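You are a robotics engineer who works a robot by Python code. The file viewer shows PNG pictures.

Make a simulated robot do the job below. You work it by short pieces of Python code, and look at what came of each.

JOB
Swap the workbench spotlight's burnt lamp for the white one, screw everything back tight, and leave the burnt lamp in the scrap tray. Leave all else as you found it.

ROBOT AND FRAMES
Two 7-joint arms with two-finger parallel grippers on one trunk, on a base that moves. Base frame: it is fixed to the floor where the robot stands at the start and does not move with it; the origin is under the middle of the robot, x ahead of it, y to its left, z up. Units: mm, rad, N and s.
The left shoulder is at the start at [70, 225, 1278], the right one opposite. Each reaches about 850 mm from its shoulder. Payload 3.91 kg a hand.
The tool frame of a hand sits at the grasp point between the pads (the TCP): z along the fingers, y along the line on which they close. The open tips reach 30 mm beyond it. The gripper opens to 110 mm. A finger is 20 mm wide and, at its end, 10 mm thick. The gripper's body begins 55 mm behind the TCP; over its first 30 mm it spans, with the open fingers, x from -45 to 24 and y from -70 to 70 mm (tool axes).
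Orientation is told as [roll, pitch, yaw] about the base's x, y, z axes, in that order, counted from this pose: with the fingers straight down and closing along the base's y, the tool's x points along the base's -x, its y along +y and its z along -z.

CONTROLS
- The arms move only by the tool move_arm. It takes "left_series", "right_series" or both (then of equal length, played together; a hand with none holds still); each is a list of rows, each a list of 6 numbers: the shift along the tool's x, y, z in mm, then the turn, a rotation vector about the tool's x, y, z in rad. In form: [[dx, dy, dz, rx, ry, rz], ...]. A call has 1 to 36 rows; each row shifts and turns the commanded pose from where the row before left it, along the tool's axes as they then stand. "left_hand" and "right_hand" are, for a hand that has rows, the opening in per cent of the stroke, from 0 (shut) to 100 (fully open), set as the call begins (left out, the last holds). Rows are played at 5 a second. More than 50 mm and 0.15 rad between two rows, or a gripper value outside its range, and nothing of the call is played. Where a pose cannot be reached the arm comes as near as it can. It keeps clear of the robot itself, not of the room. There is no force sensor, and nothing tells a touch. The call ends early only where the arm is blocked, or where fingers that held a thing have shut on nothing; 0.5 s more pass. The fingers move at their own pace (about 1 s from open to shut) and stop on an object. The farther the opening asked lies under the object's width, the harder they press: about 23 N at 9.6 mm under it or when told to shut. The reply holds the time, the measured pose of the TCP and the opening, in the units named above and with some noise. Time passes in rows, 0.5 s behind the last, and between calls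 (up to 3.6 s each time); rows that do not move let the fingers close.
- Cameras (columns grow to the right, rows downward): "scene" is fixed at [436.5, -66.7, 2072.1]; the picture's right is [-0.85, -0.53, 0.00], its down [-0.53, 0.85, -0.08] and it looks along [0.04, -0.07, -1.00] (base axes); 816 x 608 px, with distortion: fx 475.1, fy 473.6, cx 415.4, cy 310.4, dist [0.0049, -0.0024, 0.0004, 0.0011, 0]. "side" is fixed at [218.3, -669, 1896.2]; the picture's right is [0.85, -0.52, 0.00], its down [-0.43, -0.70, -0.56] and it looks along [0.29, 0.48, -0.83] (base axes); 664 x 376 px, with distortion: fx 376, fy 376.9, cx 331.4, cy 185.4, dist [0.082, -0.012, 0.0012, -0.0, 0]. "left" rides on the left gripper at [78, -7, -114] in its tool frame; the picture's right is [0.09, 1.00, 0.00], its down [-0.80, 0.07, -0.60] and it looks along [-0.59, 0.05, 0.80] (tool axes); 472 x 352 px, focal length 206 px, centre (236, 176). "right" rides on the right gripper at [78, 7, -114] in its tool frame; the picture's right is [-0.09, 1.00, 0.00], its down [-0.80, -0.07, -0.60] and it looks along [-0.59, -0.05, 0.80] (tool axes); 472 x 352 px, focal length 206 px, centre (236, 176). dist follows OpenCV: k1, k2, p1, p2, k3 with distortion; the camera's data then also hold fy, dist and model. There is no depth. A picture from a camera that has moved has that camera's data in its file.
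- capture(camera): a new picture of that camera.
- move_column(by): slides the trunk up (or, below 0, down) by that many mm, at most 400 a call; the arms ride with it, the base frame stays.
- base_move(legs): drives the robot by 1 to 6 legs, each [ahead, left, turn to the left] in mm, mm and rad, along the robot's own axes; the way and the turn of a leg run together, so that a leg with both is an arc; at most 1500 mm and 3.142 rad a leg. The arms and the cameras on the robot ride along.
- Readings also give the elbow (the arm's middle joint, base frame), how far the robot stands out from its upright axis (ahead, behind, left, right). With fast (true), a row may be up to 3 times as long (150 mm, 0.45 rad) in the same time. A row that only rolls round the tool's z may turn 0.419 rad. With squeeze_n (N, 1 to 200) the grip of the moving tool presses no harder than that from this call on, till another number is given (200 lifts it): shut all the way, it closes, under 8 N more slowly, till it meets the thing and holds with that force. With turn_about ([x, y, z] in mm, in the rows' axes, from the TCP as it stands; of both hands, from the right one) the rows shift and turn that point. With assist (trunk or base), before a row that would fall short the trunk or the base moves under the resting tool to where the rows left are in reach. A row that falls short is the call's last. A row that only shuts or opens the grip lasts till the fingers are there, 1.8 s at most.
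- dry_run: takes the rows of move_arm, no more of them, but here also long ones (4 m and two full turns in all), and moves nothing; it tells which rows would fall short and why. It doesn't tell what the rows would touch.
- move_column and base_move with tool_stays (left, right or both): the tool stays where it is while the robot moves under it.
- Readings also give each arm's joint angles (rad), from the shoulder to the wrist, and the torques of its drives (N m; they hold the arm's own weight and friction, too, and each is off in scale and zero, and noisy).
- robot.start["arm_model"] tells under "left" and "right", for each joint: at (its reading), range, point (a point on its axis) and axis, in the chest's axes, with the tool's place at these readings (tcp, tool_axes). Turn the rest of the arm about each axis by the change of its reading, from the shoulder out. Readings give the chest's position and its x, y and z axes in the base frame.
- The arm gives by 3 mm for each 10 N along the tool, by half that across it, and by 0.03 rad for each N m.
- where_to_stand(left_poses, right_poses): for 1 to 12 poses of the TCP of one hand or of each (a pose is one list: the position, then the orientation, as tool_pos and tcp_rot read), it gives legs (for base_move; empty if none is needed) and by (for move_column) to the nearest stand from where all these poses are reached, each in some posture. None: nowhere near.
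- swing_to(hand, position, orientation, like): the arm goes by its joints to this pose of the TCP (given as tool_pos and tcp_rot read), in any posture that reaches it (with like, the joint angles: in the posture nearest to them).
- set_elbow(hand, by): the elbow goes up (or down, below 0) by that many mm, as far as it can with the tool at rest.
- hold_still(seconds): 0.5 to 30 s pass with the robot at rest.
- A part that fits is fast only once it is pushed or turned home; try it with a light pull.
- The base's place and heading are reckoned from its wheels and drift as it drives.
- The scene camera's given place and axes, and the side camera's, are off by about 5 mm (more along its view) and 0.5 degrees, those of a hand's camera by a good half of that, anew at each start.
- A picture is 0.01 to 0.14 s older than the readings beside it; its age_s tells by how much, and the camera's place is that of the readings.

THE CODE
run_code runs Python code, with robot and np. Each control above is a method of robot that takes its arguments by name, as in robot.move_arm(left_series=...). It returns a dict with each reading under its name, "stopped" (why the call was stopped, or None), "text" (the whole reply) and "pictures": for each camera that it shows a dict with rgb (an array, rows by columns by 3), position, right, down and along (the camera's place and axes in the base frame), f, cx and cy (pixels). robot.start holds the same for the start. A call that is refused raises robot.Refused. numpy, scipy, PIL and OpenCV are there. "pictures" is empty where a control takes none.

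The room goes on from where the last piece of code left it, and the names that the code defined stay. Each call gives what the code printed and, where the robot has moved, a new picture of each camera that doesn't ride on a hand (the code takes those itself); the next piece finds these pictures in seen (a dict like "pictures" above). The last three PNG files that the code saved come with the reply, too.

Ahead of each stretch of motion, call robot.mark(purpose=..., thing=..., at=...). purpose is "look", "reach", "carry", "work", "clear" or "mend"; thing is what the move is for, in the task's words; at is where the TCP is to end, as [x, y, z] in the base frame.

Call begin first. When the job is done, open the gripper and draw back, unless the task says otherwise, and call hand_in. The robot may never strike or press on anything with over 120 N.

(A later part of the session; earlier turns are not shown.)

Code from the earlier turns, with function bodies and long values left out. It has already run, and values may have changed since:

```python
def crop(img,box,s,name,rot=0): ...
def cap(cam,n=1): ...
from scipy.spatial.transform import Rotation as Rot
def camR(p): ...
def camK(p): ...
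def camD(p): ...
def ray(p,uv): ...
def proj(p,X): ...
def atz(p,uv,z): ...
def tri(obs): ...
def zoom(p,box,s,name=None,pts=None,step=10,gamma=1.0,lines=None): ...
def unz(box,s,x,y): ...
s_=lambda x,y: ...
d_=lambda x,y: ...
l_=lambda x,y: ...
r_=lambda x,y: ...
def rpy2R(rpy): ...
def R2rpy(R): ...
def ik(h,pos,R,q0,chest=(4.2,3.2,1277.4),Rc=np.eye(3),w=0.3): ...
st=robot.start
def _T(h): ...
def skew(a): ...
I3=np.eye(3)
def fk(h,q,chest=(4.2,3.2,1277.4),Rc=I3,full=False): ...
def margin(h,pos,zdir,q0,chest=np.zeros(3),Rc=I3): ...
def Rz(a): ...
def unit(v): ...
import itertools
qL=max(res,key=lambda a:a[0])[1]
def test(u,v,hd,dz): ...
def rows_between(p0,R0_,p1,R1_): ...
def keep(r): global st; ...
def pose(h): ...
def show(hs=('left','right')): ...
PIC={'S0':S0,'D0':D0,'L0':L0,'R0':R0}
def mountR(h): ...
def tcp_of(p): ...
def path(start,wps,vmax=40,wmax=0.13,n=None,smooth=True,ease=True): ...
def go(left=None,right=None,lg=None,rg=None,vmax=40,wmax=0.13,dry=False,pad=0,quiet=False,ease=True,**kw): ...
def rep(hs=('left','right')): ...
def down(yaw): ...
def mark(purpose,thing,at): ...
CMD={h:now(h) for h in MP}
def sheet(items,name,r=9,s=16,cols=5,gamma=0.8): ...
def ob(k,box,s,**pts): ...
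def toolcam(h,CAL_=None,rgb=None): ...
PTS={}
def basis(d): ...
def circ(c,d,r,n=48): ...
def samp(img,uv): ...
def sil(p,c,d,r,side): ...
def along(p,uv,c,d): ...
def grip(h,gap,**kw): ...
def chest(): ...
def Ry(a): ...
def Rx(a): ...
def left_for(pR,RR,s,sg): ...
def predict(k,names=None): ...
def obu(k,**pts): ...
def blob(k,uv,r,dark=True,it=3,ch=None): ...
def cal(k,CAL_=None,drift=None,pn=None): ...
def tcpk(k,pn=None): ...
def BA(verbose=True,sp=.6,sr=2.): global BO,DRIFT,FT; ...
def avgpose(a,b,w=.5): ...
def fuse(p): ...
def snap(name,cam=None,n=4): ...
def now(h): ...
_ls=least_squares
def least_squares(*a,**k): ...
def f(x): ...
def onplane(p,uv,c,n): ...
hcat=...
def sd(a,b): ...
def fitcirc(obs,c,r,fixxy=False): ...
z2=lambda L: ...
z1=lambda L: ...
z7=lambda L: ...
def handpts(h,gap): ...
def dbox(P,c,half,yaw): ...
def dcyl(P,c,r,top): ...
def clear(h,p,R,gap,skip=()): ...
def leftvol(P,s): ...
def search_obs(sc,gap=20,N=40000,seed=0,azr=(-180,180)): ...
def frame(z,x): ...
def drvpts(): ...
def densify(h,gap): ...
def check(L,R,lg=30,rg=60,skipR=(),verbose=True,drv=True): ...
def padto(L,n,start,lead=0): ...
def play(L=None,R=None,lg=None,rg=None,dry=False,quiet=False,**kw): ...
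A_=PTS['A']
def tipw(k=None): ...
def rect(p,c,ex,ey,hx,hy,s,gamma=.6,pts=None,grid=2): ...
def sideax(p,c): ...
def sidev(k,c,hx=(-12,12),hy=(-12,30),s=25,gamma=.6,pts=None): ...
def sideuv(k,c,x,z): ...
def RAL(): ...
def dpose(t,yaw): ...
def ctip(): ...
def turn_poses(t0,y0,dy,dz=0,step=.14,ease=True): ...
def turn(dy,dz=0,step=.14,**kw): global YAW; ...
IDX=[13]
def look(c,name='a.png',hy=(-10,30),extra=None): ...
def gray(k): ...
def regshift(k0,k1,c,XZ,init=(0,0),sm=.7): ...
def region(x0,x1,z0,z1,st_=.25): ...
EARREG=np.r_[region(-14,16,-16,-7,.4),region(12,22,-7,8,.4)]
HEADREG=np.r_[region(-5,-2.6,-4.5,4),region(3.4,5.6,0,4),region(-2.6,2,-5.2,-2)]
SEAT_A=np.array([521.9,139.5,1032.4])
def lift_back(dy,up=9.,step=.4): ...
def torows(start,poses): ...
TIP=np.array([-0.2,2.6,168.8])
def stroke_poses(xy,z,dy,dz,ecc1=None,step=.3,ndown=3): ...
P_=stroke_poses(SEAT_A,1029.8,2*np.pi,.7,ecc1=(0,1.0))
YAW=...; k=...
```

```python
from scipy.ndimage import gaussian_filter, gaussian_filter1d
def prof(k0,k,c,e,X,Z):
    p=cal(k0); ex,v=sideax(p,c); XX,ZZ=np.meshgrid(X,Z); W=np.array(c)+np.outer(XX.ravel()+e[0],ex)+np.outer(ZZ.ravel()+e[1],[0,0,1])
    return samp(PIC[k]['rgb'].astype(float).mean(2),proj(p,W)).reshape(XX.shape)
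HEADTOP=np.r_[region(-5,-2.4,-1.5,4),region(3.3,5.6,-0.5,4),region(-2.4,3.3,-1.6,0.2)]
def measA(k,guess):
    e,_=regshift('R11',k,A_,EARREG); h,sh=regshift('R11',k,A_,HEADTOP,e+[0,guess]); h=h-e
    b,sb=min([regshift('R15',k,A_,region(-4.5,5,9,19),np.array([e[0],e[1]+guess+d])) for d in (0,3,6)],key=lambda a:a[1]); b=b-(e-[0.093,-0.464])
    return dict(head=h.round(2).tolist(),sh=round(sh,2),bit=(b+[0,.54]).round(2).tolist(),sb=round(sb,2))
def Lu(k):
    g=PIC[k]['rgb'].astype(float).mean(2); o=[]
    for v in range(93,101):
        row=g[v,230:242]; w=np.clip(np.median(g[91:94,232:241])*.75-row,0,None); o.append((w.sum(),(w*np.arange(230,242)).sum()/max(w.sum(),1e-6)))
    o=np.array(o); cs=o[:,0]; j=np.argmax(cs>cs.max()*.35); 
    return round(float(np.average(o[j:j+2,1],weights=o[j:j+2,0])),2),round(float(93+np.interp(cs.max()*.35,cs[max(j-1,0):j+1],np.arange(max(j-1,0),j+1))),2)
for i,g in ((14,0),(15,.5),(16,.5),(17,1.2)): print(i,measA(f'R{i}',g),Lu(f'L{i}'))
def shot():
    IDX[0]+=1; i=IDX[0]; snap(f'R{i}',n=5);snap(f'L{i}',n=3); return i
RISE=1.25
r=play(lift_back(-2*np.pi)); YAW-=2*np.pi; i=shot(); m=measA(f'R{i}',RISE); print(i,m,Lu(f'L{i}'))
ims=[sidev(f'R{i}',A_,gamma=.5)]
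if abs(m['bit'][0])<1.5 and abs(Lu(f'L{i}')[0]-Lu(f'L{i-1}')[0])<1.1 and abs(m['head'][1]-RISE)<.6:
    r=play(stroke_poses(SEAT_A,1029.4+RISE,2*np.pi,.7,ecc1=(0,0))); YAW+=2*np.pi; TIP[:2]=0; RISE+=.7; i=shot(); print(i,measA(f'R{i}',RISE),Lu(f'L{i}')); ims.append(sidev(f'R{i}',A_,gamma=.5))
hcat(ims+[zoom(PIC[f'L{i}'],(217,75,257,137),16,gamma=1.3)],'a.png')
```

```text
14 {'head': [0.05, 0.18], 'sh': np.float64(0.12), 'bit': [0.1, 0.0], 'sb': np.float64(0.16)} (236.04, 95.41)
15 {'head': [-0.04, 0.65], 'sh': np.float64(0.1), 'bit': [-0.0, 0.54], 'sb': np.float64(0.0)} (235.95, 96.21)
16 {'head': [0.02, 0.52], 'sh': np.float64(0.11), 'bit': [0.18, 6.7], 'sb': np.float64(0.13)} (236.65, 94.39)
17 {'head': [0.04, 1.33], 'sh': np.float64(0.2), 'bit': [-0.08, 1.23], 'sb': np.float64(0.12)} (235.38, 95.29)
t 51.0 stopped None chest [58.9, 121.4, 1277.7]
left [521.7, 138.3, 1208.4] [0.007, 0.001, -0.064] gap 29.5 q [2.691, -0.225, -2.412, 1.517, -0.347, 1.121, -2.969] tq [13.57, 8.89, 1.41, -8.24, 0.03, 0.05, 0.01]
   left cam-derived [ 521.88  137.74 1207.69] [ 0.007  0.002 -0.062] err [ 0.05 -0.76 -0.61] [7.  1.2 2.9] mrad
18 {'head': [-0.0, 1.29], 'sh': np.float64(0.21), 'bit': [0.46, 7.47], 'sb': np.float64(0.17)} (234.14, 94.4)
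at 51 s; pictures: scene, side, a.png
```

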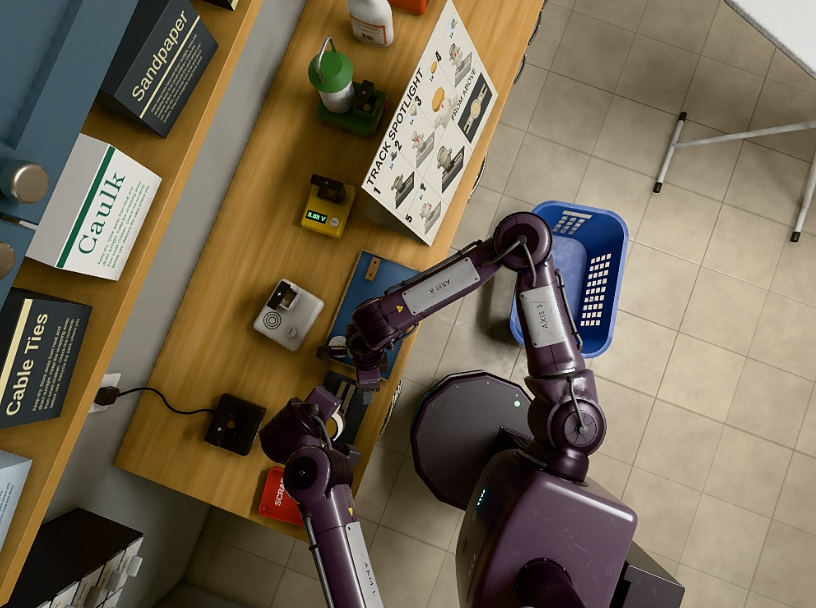

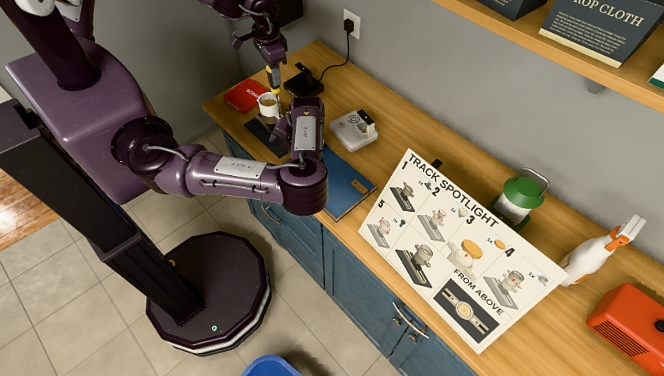

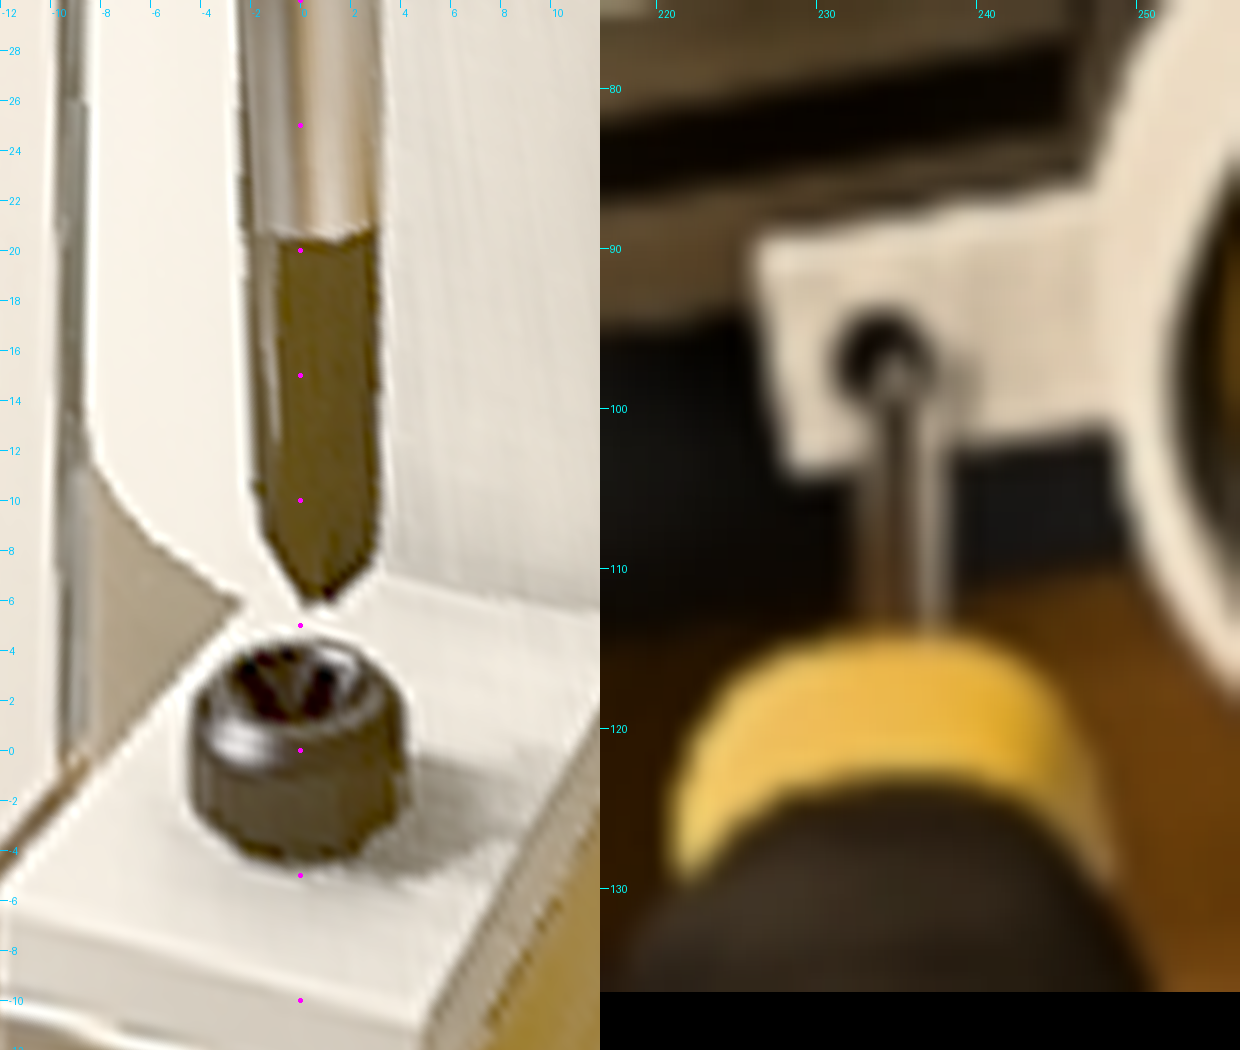

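```python
def stroke_poses(xy,z,dy,dz,ecc1=None,step=.3,corr=None):
    R=down(YAW); t0=ctip(); P_=[]; xy=np.array(xy[:2]); x1=xy if corr is None else t0[:2]-corr
    for a,b in zip((.9,1,1),(.25,.7,1)):
        Q=avgpose(CMD['left'],(CMD['left'][0],R),a)[1]; t=np.r_[t0[:2]+(x1-t0[:2])*a,t0[2]+(z-t0[2])*b]; P_.append((t-Q@TIP,Q))
    n=int(np.ceil(abs(dy)/step))+1; w=np.ones(n); w[0]=w[-1]=.5; e1=TIP[:2] if ecc1 is None else np.array(ecc1)
    for a in np.cumsum(w)/w.sum():
        Q=down(YAW+dy*a); T=np.r_[TIP[:2]+(e1-TIP[:2])*a,TIP[2]]; P_.append((np.r_[x1+(xy-x1)*min(1,abs(dy)*a/1.5),z+dz*a]-Q@T,Q))
    return P_
EXA=sideax(cal('R11'),A_)[0][:2]
def offs(i,j,m):
    yl=down(YAW)[:2,1]; return np.linalg.solve(np.array([EXA,yl]),[m['bit'][0]-m['head'][0],(Lu(f'L{j}')[0]-Lu(f'L{i}')[0])*1.36])
ims=[]; TURNS_A=1.8
for it in range(2):
    o=offs(i,i-1,m); print('offset',o)
    if np.linalg.norm(o)>3 or abs(m['head'][1]-RISE)>.6 or m['sh']>.4: print('hold'); break
    r=play(stroke_poses(SEAT_A,1029.4+RISE,2*np.pi,.7,ecc1=(0,0),corr=o*.85),quiet=True); show(['left']); YAW+=2*np.pi; TIP[:2]=0; RISE+=.7; TURNS_A+=1; i=shot(); m=measA(f'R{i}',RISE); print(i,m,Lu(f'L{i}')); ims.append(sidev(f'R{i}',A_,gamma=.5,s=20))
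    if r['stopped'] or abs(m['bit'][1]-RISE)>.4: print('hold2'); break
    r=play(lift_back(-2*np.pi),quiet=True); YAW-=2*np.pi; i=shot(); m=measA(f'R{i}',RISE); print(i,m,Lu(f'L{i}')); ims.append(sidev(f'R{i}',A_,gamma=.5,s=20))
hcat(ims,'a.png')
```

```text
offset [-0.674  1.734]
t 56.3 stopped None chest [56.7, 121.1, 1276.1]
left [522.0, 139.5, 1203.2] [-0.001, -0.001, -0.063] gap 29.5 q [2.365, -0.106, -1.995, 1.347, -1.258, 0.876, 2.731] tq [11.6, 5.62, 3.31, -4.91, -0.06, -0.18, 0.03]
19 {'head': [-0.02, 2.22], 'sh': np.float64(0.32), 'bit': [-0.11, 2.12], 'sb': np.float64(0.12)} (235.13, 94.74)
20 {'head': [0.07, 2.09], 'sh': np.float64(0.34), 'bit': [0.96, 7.42], 'sb': np.float64(0.15)} (233.66, 93.64)
offset [-0.355  2.027]
t 66.0 stopped None chest [56.9, 120.9, 1275.5]
left [523.4, 139.4, 1202.2] [0.002, 0.003, -0.067] gap 29.5 q [2.363, -0.115, -1.998, 1.335, -1.269, 0.885, 2.717] tq [12.09, 5.49, 3.69, -4.19, 0.0, -0.25, 0.03]
21 {'head': [-0.09, 3.08], 'sh': np.float64(0.37), 'bit': [-0.07, 2.88], 'sb': np.float64(0.09)} (234.64, 94.94)
22 {'head': [-0.09, 3.02], 'sh': np.float64(0.35), 'bit': [0.6, 8.46], 'sb': np.float64(0.13)} (233.2, 94.38)
at 70 s; pictures: scene, side, a.png
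```

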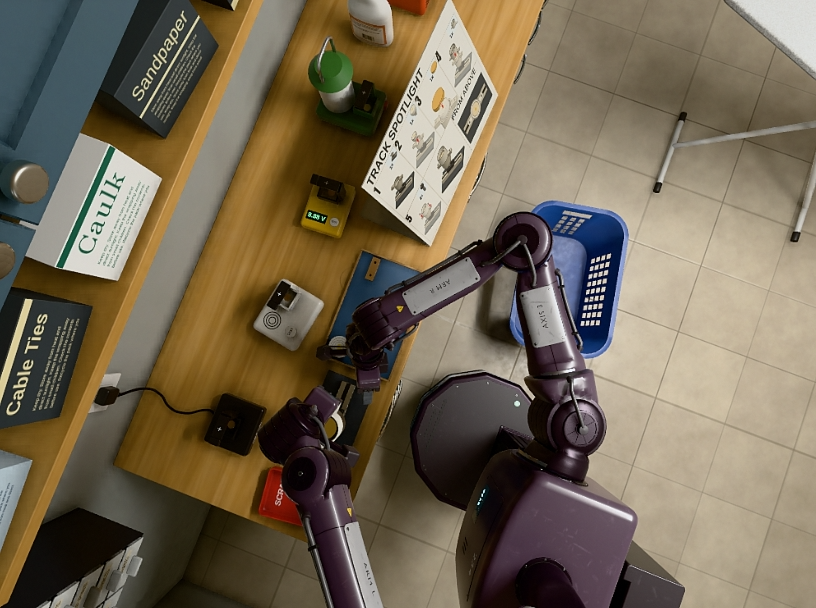

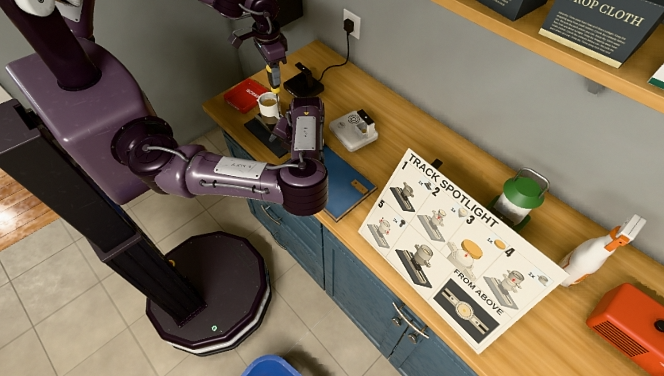

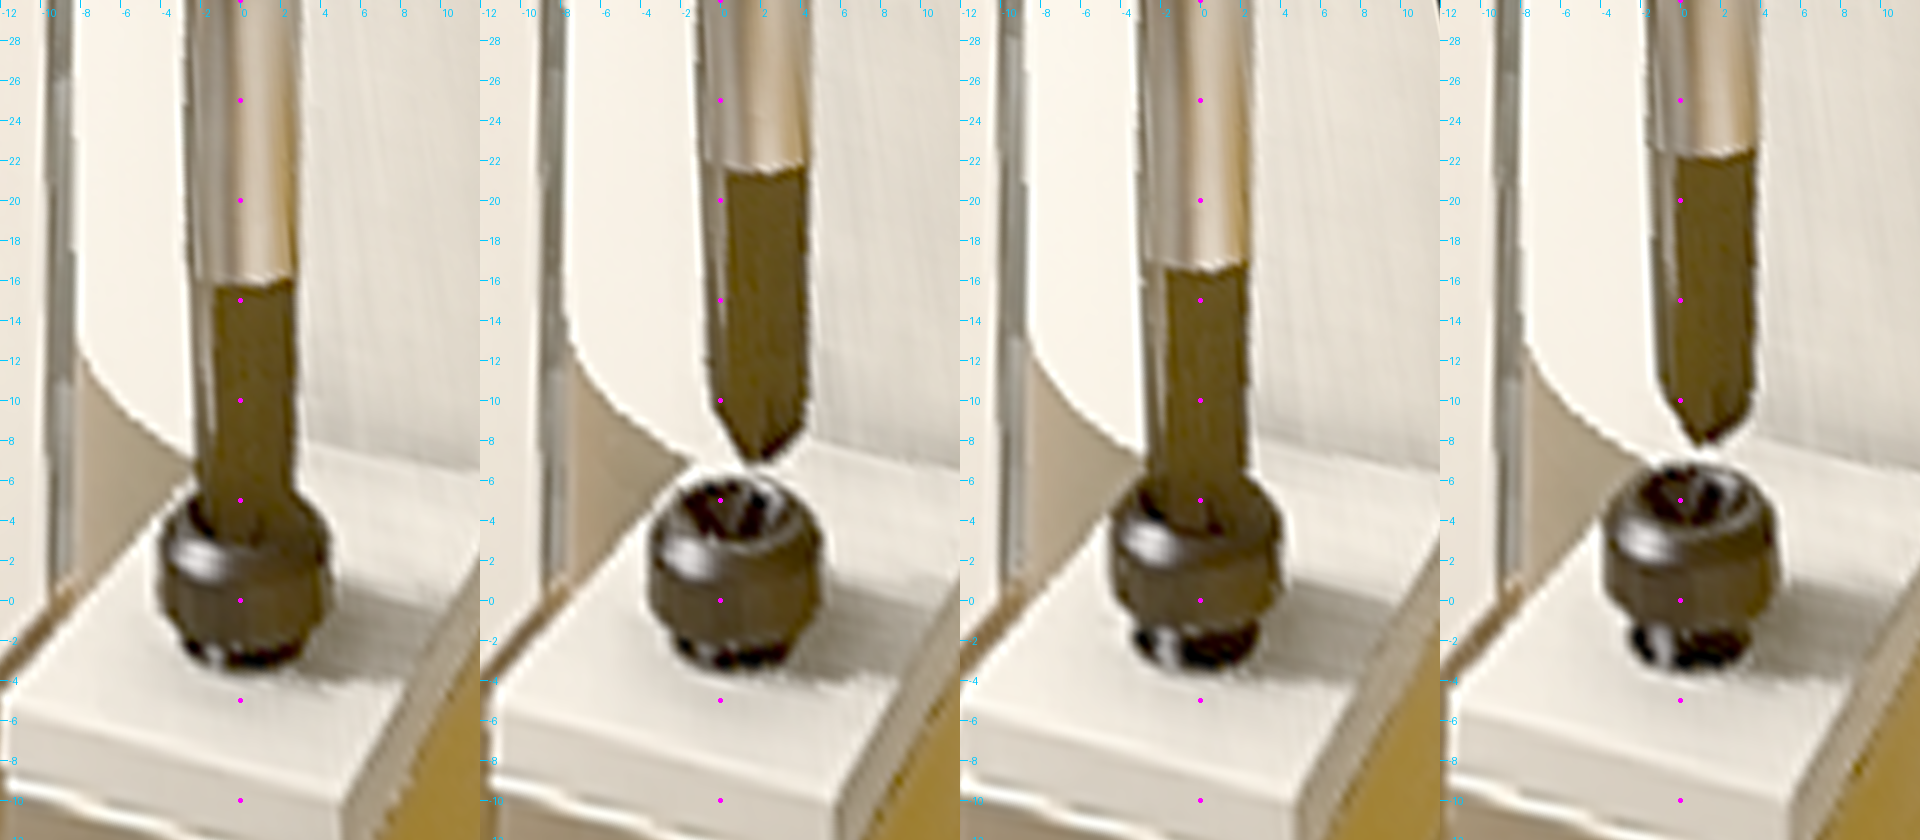

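```python
RISE=2.9; e22,_=regshift('R11','R22',A_,EARREG)
def measA(k,guess):
    e,_=regshift('R11',k,A_,EARREG); h,sh=regshift('R22',k,A_,HEADTOP+[0,2.9],e-e22+[0,guess-2.9]); h=h-(e-e22)+[0,2.9]
    b,sb=min([regshift('R15',k,A_,region(-4.5,5,9,19),np.array([e[0],e[1]+guess+d])) for d in (0,3,6)],key=lambda a:a[1]); b=b-(e-[0.093,-0.464])
    return dict(head=h.round(2).tolist(),sh=round(float(sh),2),bit=(b+[0,.54]).round(2).tolist(),sb=round(float(sb),2))
def cycleA(n):
    global i,m,YAW,RISE,TURNS_A
    ims=[]
    for it in range(n):
        o=offs(i,i-1,m); print('offset',o)
        if np.linalg.norm(o)>3 or abs(m['head'][1]-RISE)>.4 or m['sh']>.4: print('hold'); break
        r=play(stroke_poses(SEAT_A,1029.7+RISE,2*np.pi,.8,corr=o*.85),quiet=True); show(['left']); YAW+=2*np.pi; RISE+=.8; TURNS_A+=1; i=shot(); m=measA(f'R{i}',RISE); print(i,RISE,m,Lu(f'L{i}')); ims.append(sidev(f'R{i}',A_,gamma=.5,s=16,hx=(-10,10)))
        if r['stopped'] or abs(m['bit'][1]-RISE)>.3: print('hold2'); break
        r=play(lift_back(-2*np.pi),quiet=True); YAW-=2*np.pi; i=shot(); m=measA(f'R{i}',RISE); print(i,m,Lu(f'L{i}')); ims.append(sidev(f'R{i}',A_,gamma=.5,s=16,hx=(-10,10)))
    if ims: hcat(ims,'a.png')
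m=measA(f'R{i}',RISE); cycleA(3)
```

```text
offset [-0.698  2.008]
t 75.6 stopped None chest [55.7, 121.0, 1277.7]
left [522.6, 138.6, 1204.5] [0.0, -0.001, -0.069] gap 29.5 q [2.368, -0.108, -1.998, 1.347, -1.255, 0.881, 2.726] tq [10.55, 4.48, 2.98, -4.44, -0.01, 0.15, 0.02]
23 3.7 {'head': [-0.06, 3.77], 'sh': 0.13, 'bit': [-0.11, 3.86], 'sb': 0.12} (234.54, 94.78)
24 {'head': [-0.03, 3.72], 'sh': 0.14, 'bit': [-0.6, 7.66], 'sb': 0.13} (233.94, 95.14)
offset [-1.348  0.906]
t 85.1 stopped None chest [57.4, 120.8, 1277.8]
left [522.8, 139.9, 1205.4] [0.002, 0.0, -0.07] gap 29.5 q [2.37, -0.11, -2.0, 1.346, -1.258, 0.883, 2.724] tq [10.47, 5.31, 3.07, -3.7, -0.04, -0.2, 0.05]
25 4.5 {'head': [-0.2, 4.05], 'sh': 0.21, 'bit': [-0.21, 4.1], 'sb': 0.12} (234.65, 94.49)
hold2
at 85 s; pictures: scene, side, a.png
```

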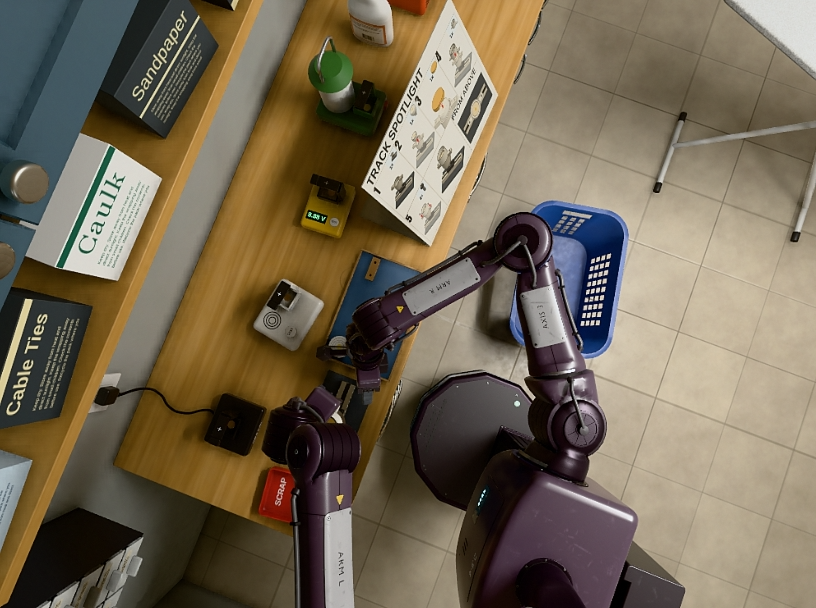

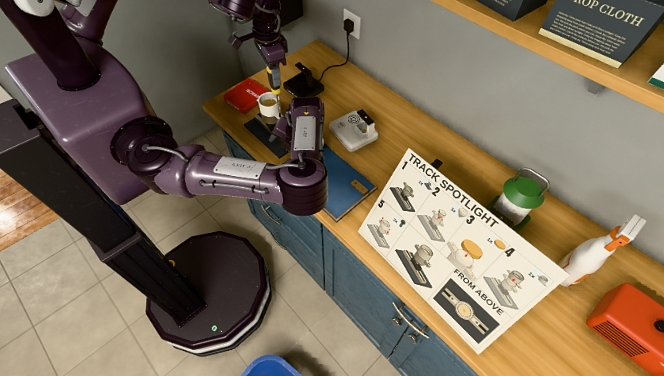

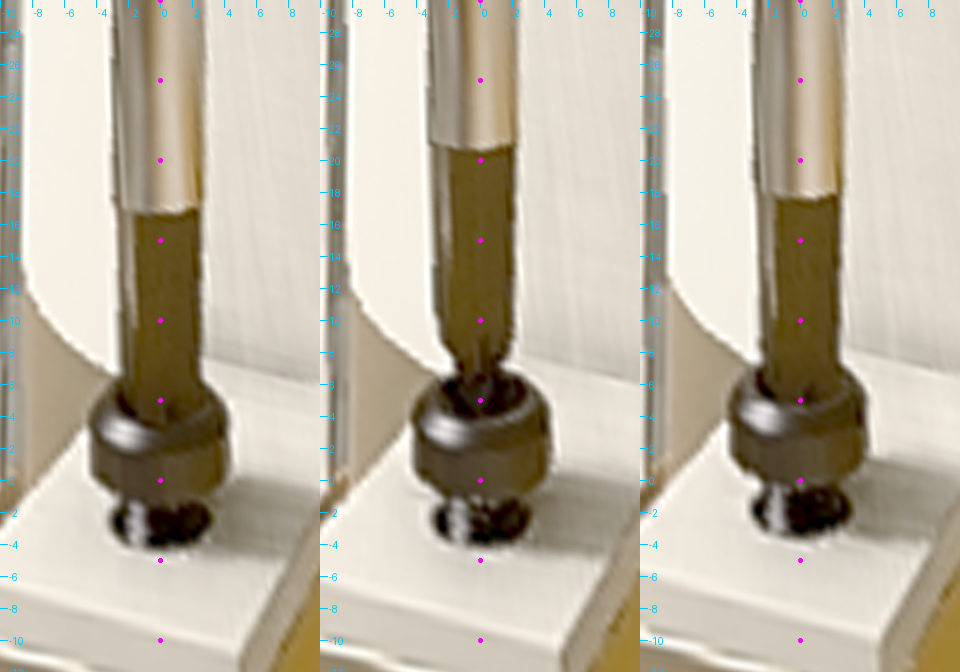

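```python
p,R=CMD['left']; mark('work','screw',p+[0,0,20])
play([(p+[0,0,z],R) for z in (3,6,10,15,20)])
i=shot(); hcat([sidev(f'R{i}',A_,hy=(-10,38),gamma=.5),zoom(PIC[f'L{i}'],(217,75,257,137),16,gamma=1.3)],'a.png')
```

```text
t 86.5 stopped None chest [58.1, 120.9, 1276.8]
left [523.0, 139.3, 1221.3] [0.002, 0.002, -0.07] gap 29.5 q [2.403, -0.124, -2.004, 1.314, -1.288, 0.929, 2.688] tq [15.12, 7.19, 4.2, -7.08, -0.13, 0.08, -0.03]
   left cam-derived [ 522.66  138.18 1221.36] [ 0.002  0.002 -0.071] err [ 0.76 -1.32 -1.64] [ 1.8  2.1 -5.8] mrad
at 86 s; pictures: scene, side, a.png
```

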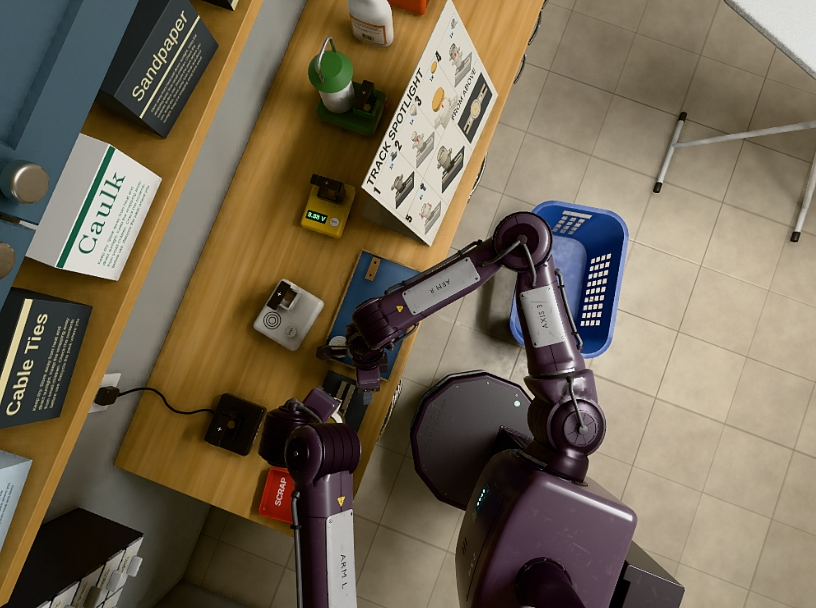

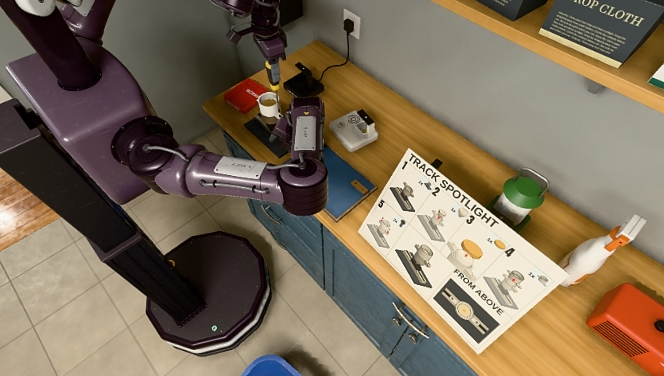

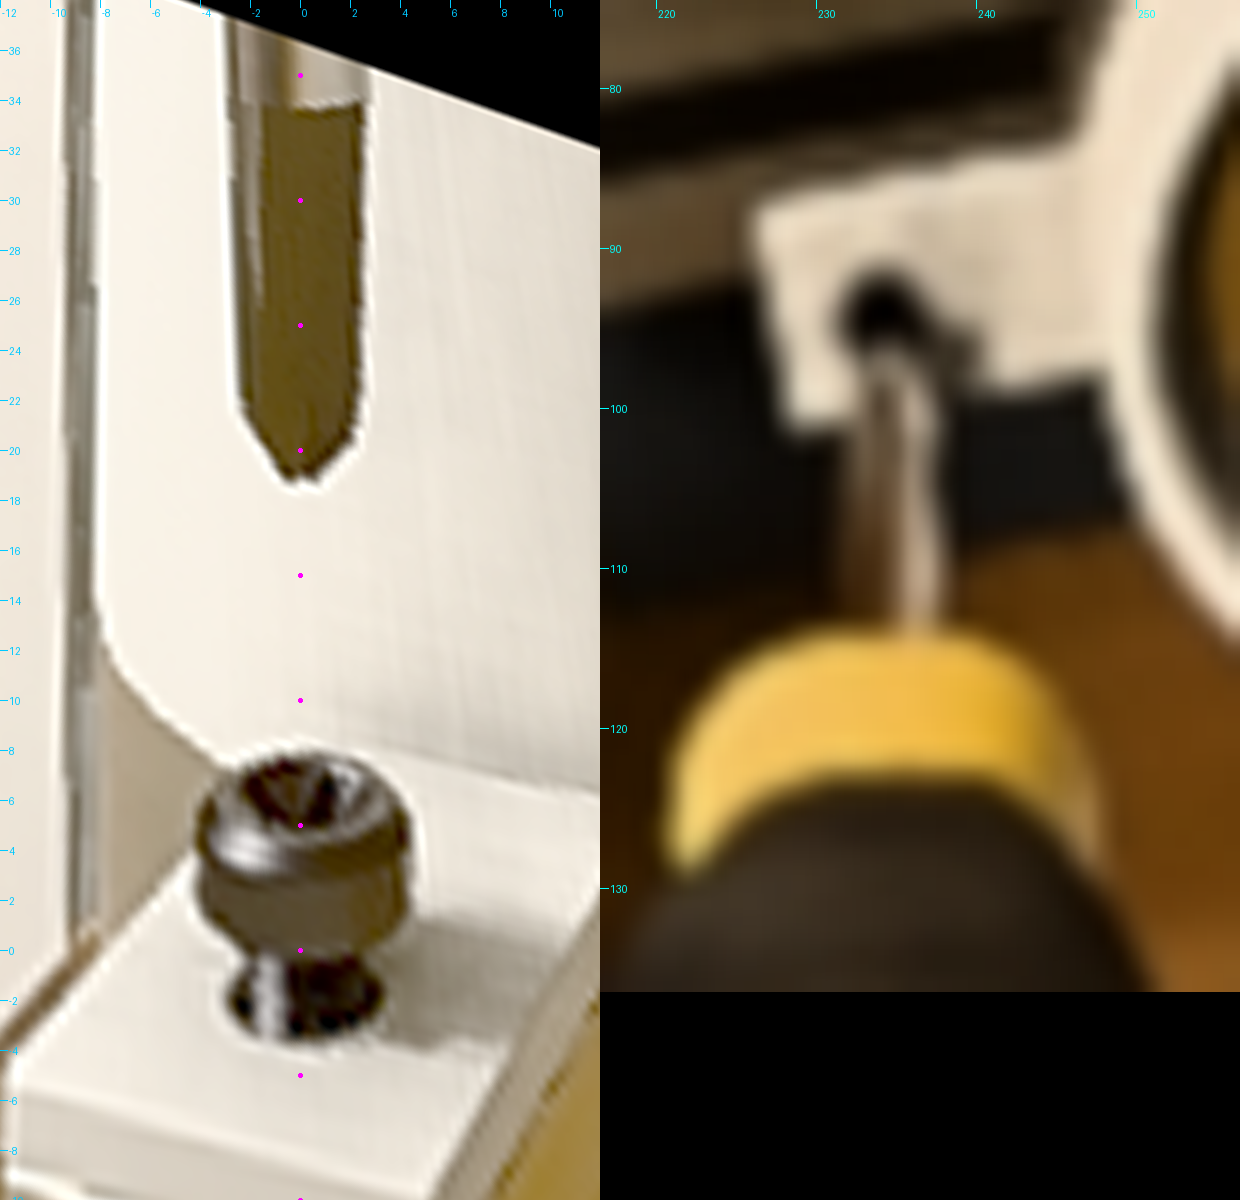

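```python
B_=PTS['B']; SEAT_B=SEAT_A+(B_-A_)*[1,1,0]; print(SEAT_B)
C,RC=chest(); m_,q=margin('left',B_+[0,0,169],[0,0,-1],qL,C,RC); print(m_,q,'yaw at q7=0',R2rpy(fk('left',np.r_[q,0],C,RC)[1])[2])
def hop(t1,dy,top=1088,n=12):
    t0=ctip(); wp=[(np.r_[t0[:2],top-8],I3),(np.r_[t0[:2]+(t1[:2]-t0[:2])*.15,top],I3),(np.r_[t0[:2]+(t1[:2]-t0[:2])*.85,top],I3),(np.r_[t1[:2],top-8],I3),(t1,I3)]
    T=[p for p,_ in path((t0,I3),wp,vmax=18,n=n)]; w=np.ones(n); w[0]=w[-1]=.3
    return [(t-down(YAW+dy*a)@TIP,down(YAW+dy*a)) for t,a in zip(T,np.cumsum(w)/w.sum())]
tB=SEAT_B+[0,0,6.5]
for yend in (0.25,0.1,-0.05):
    P_=hop(tB,(yend-np.pi)-YAW); rows=torows(CMD['left'],P_)+[[0,0,0,0,0,-1.57]]*2+[[0,0,0,0,0,1.571]]*4
    print(yend,robot.dry_run(left_series=rows)['text'])
check(P_,[CMD['right']]*len(P_))
```

```text
[ 501.798  240.808 1032.4  ]
0.39139006842496676 [ 2.509  0.164 -2.174  1.664 -1.075  0.88 ] yaw at q7=0 -2.8113524162758154
0.25 every row is in reach
0.1 every row is in reach
-0.05 left hand would fall short: row 18 (row 18: joint 3, 7 at its end (1 is at the shoulder); short by 2.0 mm and 0.105 rad; another posture of the arm reaches the last pose; with assist the robot looks for a place from which the rows are in reach)
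hand-hand [83, 95, 108, 121, 135, 152, 161, 166, 165, 156, 150, 148]
driver-right [50, 50, 56, 68, 82, 97, 113, 128, 137, 138, 134, 132]
driver-room [14, 14, 15, 17, 17, 17, 17, 15, 15, 15, 10, 4]
left-room [128, 140, 152, 156, 156, 156, 156, 153, 142, 125, 113, 107]
right-room [20, 20, 20, 20, 20, 20, 20, 20, 20, 20, 20, 20]
at 86 s; pictures: scene, side
```

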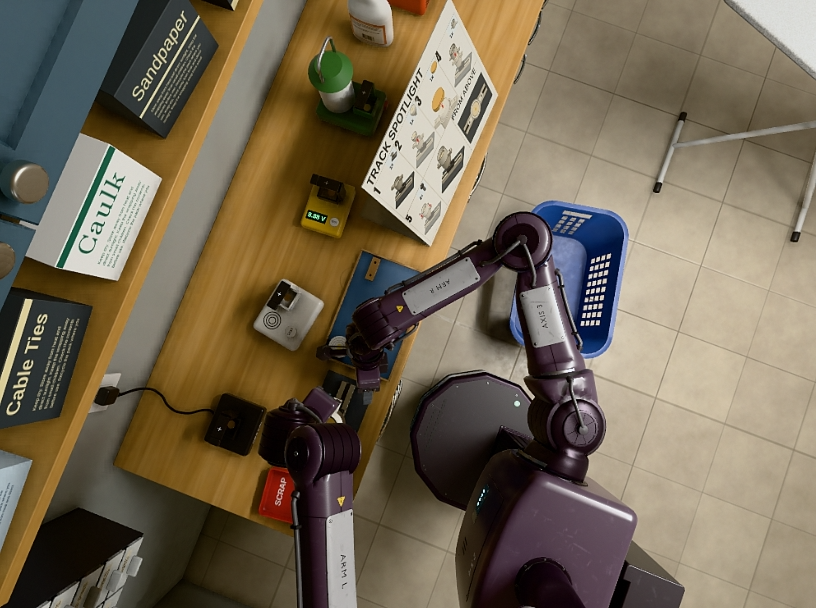

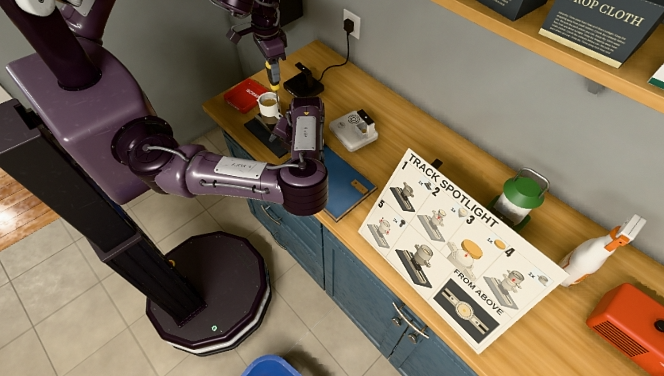

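```python
tB=SEAT_B+[0,0,7.5]; dy=(0.2-np.pi)-YAW; P_=hop(tB,dy,n=14)
mark('carry','screwdriver',P_[-1][0]); play(P_); YAW+=dy
i=shot(); k=f'L{i}'; print(Lu(k)); p,R=tcpk(k); print('tip',p+R@TIP)
hcat([zoom(PIC['L25'],(214,78,254,128),16,gamma=1.3),zoom(PIC[k],(214,78,254,128),16,gamma=1.3,pts=proj(cal(k),[B_,p+R@TIP]))],'a.png')
```

```text
Traceback (most recent call last):
  File "code50", line 3, in <module>
    mark('carry','screwdriver',P_[-1][0]); play(P_); YAW+=dy
                                           ~~~~^^^^
  File "code34", line 26, in play
    r=keep(robot.move_arm(**a,**kw))
           ~~~~~~~~~~~~~~^^^^^^^^^^
Refused: row 2 steps farther than a row can; nothing moved
at 86 s; pictures: scene, side
```

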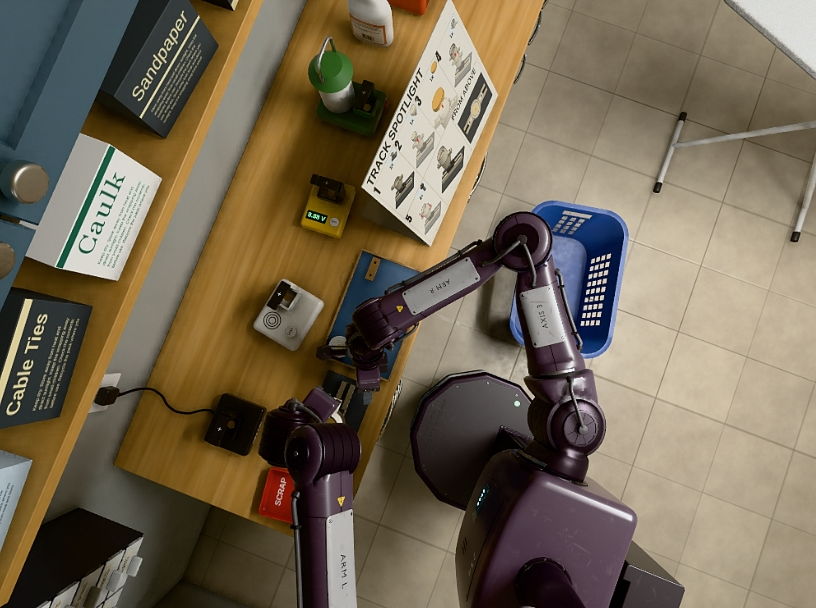

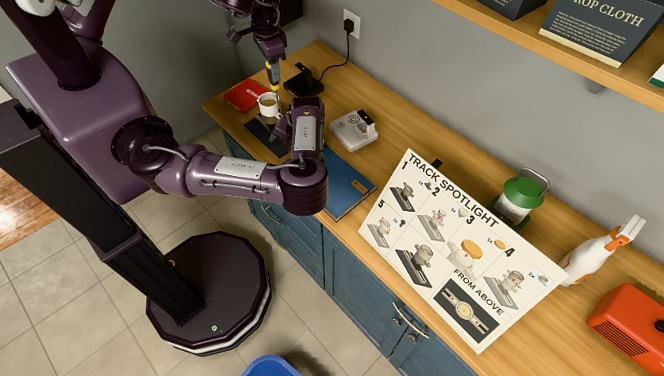

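```python
P_=hop(tB,dy,n=21)
play(P_); YAW+=dy
i=shot(); k=f'L{i}'; print(Lu(k)); p,R=tcpk(k); print('tip',p+R@TIP)
hcat([zoom(PIC['L25'],(214,78,254,128),16,gamma=1.3),zoom(PIC[k],(214,78,254,128),16,gamma=1.3,pts=proj(cal(k),[B_,p+R@TIP]))],'a.png')
```

```text
t 91.1 stopped None chest [57.8, 121.3, 1276.9]
left [503.5, 240.8, 1207.1] [0.001, -0.004, -2.948] gap 29.5 q [2.578, 0.134, -2.243, 1.684, -0.96, 0.934, -0.073] tq [13.67, 4.5, 4.36, -7.19, 0.1, -0.12, -0.02]
   left cam-derived [ 502.85  240.58 1206.57] [ 0.002 -0.003 -2.947] err [ 1.05 -0.23 -2.13] [-2.3  2.4 -5.3] mrad
(234.42, 94.16)
tip [ 502.439  240.198 1037.774]
at 91 s; pictures: scene, side, a.png
```

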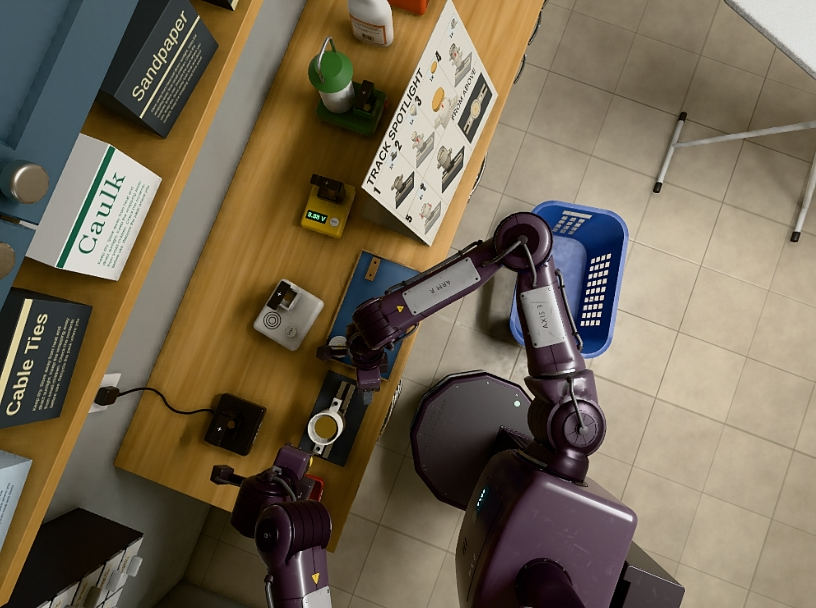

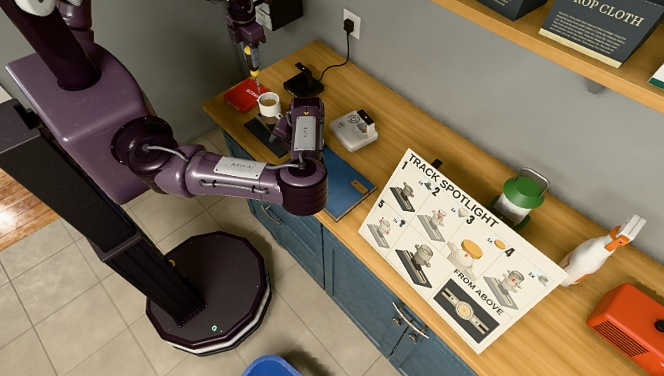

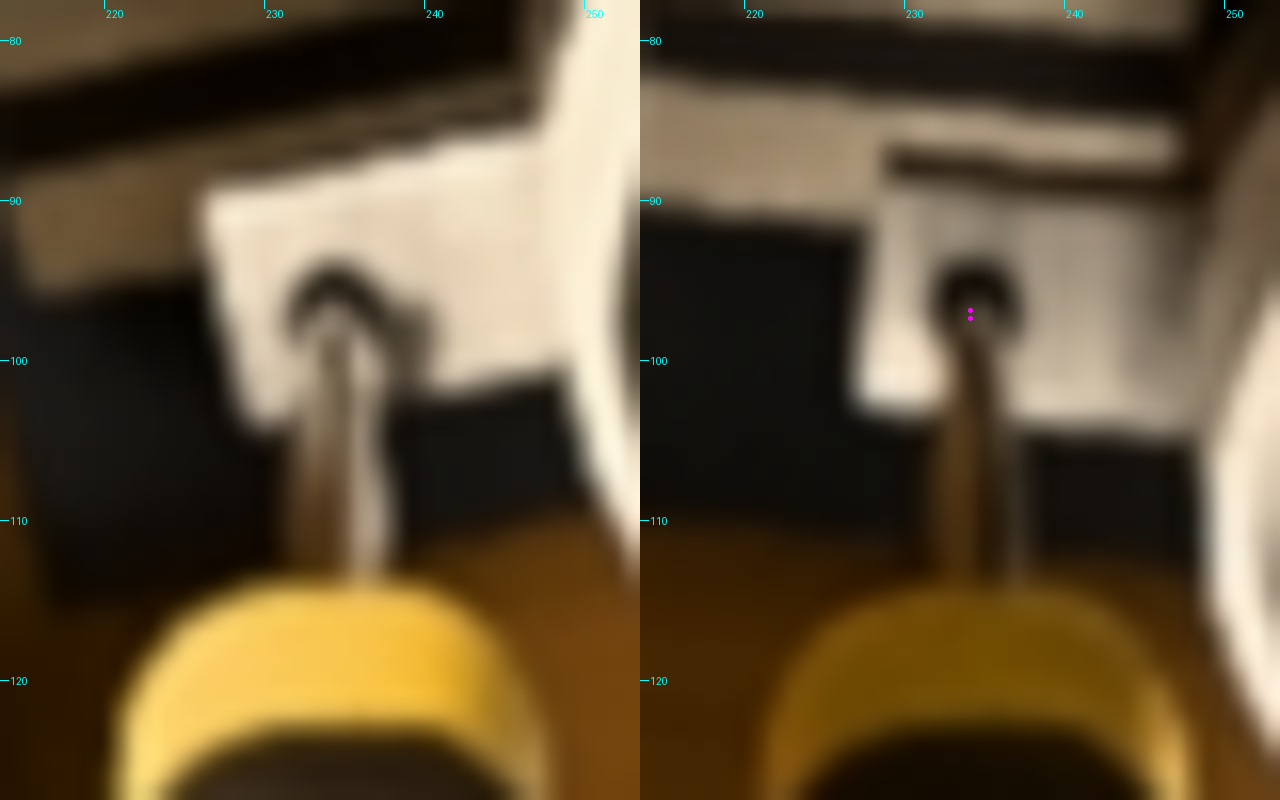

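```python
def torows(start,poses,ret=False):
    rows=[];p,R=start
    for q,Q in poses:
        a=np.array(rows_between(p,R,q,Q)); a=np.r_[a[:3].round(1),a[3:].round(3)]
        if abs(a[5])>.149:
            a[3:5]=0
        rows.append((a+0.0).tolist()); p=p+R@a[:3]; R=R@Rot.from_rotvec(a[3:]).as_matrix()
    return (rows,(p,R)) if ret else rows
def play(L=None,R=None,lg=None,rg=None,dry=False,quiet=False,**kw):
    W={h:torows(CMD[h],w,True) for h,w in (('left',L),('right',R)) if w is not None}
    a={h+'_series':w[0] for h,w in W.items()}
    if dry:
        r=robot.dry_run(**a); print(len(list(a.values())[0]),r['text']); return 'every row is in reach' in r['text']
    if lg is not None: a['left_hand']=float(lg/1.1)
    if rg is not None: a['right_hand']=float(rg/1.1)
    r=keep(robot.move_arm(**a,**kw))
    for h,w in W.items(): CMD[h]=w[1]
    if r['stopped']: print('STOPPED',r['text'])
    if not quiet: rep(list(W))
    return r
def go(left=None,right=None,vmax=40,wmax=0.13,pad=0,ease=True,n=None,**kw):
    W={h:w for h,w in (('left',left),('right',right)) if w is not None}
    n=n or max(len(path(CMD[h],w,vmax,wmax,ease=ease)) for h,w in W.items())
    W={h:path(CMD[h],w,vmax,wmax,n=n,ease=ease) for h,w in W.items()}; W={h:w+[w[-1]]*pad for h,w in W.items()}
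    return play(W.get('left'),W.get('right'),**kw)
def stroke_poses(xy,z,dy,step=.3,corr=None):
    R=down(YAW); t0=ctip(); P_=[]; xy=np.array(xy[:2]); x1=xy if corr is None else t0[:2]-corr
    for x_,b in zip((x1,x1,(x1+xy)/2),(.25,.7,1)): P_.append((np.r_[x_,t0[2]+(z-t0[2])*b]-R@TIP,R))
    n=int(np.ceil(abs(dy)/step))+1; w=np.ones(n); w[0]=w[-1]=.45
    for a in np.cumsum(w)/w.sum():
        Q=down(YAW+dy*a); P_.append((np.r_[xy,z]-Q@TIP,Q))
    return P_
CMD['left']=(CMD['left'][0]+[.7,-.4,-2.8],CMD['left'][1])
SEAT_B=np.array([502.0,240.4,1032.4])
mark('work','screw',SEAT_B+[0,0,168.8])
r=play(stroke_poses(SEAT_B,1029.4,np.pi)); YAW+=np.pi; TURNS_B=.5
i=shot(); k=f'L{i}'; print(Lu(k)); p,R=tcpk(k); print('tip',p+R@TIP)
hcat([zoom(PIC[k],(214,78,254,128),16,gamma=1.3)],'a.png')
```

```text
t 94.5 stopped None chest [56.3, 122.0, 1276.9]
left [502.1, 238.9, 1200.2] [0.006, 0.003, 0.197] gap 29.5 q [2.398, 0.199, -2.028, 1.627, -1.276, 0.789, 2.923] tq [11.98, 2.33, 4.31, -5.07, 0.11, -0.2, -0.02]
   left cam-derived [ 501.66  239.34 1200.25] [0.006 0.003 0.198] err [-0.33 -1.07  2.05] [ 5.5  4.2 -2.7] mrad
(234.27, 95.15)
tip [ 500.952  240.272 1031.457]
at 94 s; pictures: scene, side, a.png
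```

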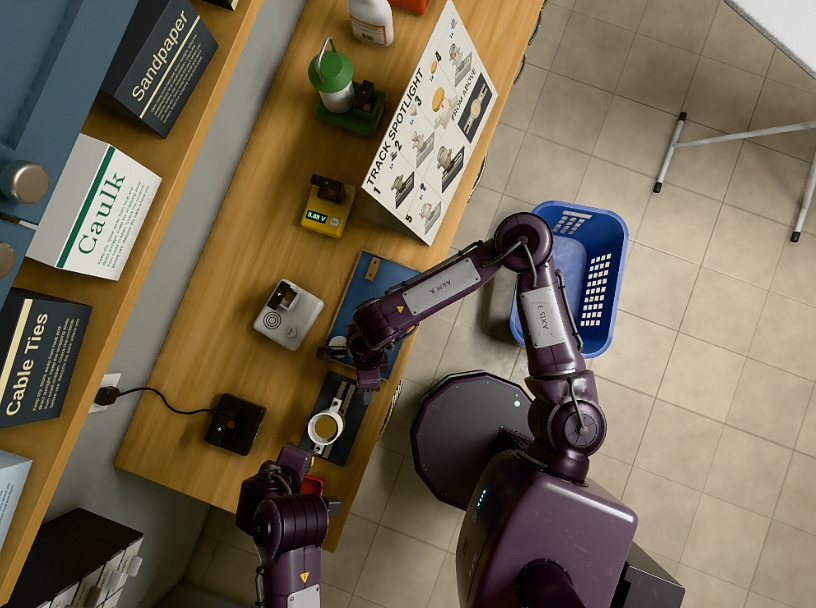

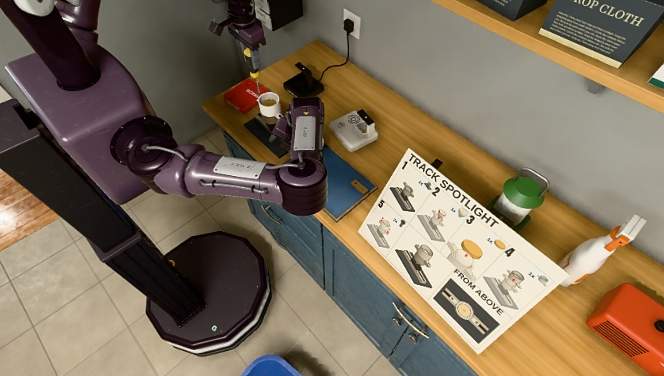

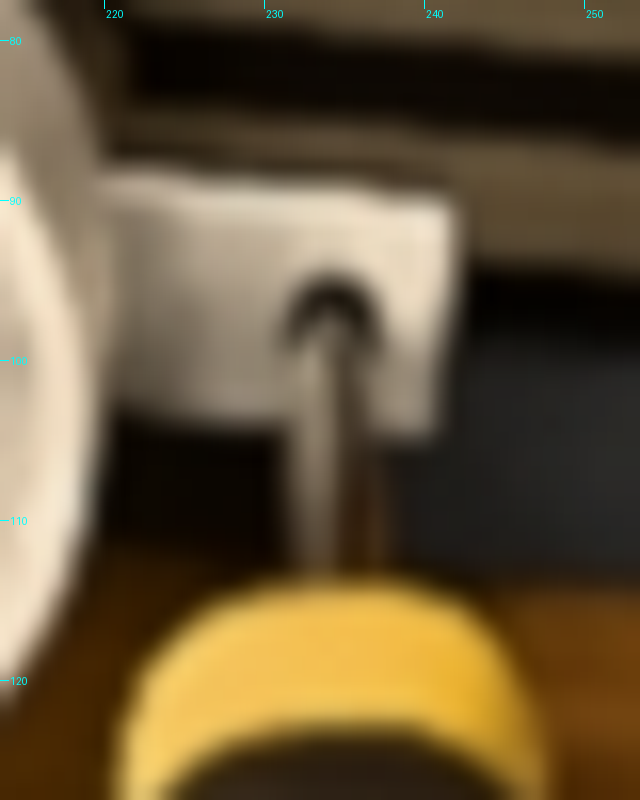

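```python
def offsL(i,j,dh):
    R=down(YAW); a,b=Lu(f'L{i}'),Lu(f'L{j}')
    return (R[:2,1]*(b[0]-a[0])*1.36+R[:2,0]*(a[1]-(b[1]-.2*dh))*1.25)
def cycleB(n):
    global i,YAW,TURNS_B
    ims=[]
    for it in range(n):
        r=play(lift_back(-2*np.pi,up=8.5),quiet=True); YAW-=2*np.pi; i=shot(); dh=tcpk(f'L{i}')[0][2]-tcpk(f'L{i-1}')[0][2]; o=offsL(i,i-1,dh); print(i,'dh',round(dh,1),'offset',o,'q',st['left_joint angles'])
        ims.append(zoom(PIC[f'L{i}'],(222,84,248,110),12,gamma=1.3))
        if r['stopped'] or np.linalg.norm(o)>3: print('hold'); break
        r=play(stroke_poses(SEAT_B,1029.4+.8*TURNS_B,2*np.pi,corr=o*.8),quiet=True); YAW+=2*np.pi; TURNS_B+=1; i=shot(); p,R=tcpk(f'L{i}')
        print(i,TURNS_B,'tip',(p+R@TIP).round(1),Lu(f'L{i}'),st['left_joint torques']); ims.append(zoom(PIC[f'L{i}'],(222,84,248,110),12,gamma=1.3))
        if r['stopped'] or abs(Lu(f'L{i}')[0]-234.3)>1: print('hold2'); break
    hcat(ims,'a.png')
cycleB(3)
```

```text
29 dh 7.3 offset [-0.402 -0.525] q [2.714, 0.047, -2.424, 1.737, -0.614, 1.012, -3.021]
30 1.5 tip [ 501.5  240.9 1033.4] (234.32, 95.13) [11.99, 2.88, 4.54, -4.22, -0.04, -0.3, 0.03]
31 dh 5.9 offset [0.405 0.138] q [2.721, 0.042, -2.429, 1.737, -0.607, 1.016, -3.018]
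32 2.5 tip [ 501.7  240.  1034.4] (234.41, 95.01) [11.85, 2.83, 4.73, -4.08, -0.02, 0.0, 0.04]
33 dh 5.5 offset [-1.103 -0.14 ] q [2.724, 0.038, -2.433, 1.735, -0.6, 1.023, -3.012]
34 3.5 tip [ 500.4  240.9 1035.3] (234.39, 95.29) [12.38, 2.32, 4.86, -4.63, -0.02, 0.0, 0.05]
at 123 s; pictures: scene, side, a.png
```

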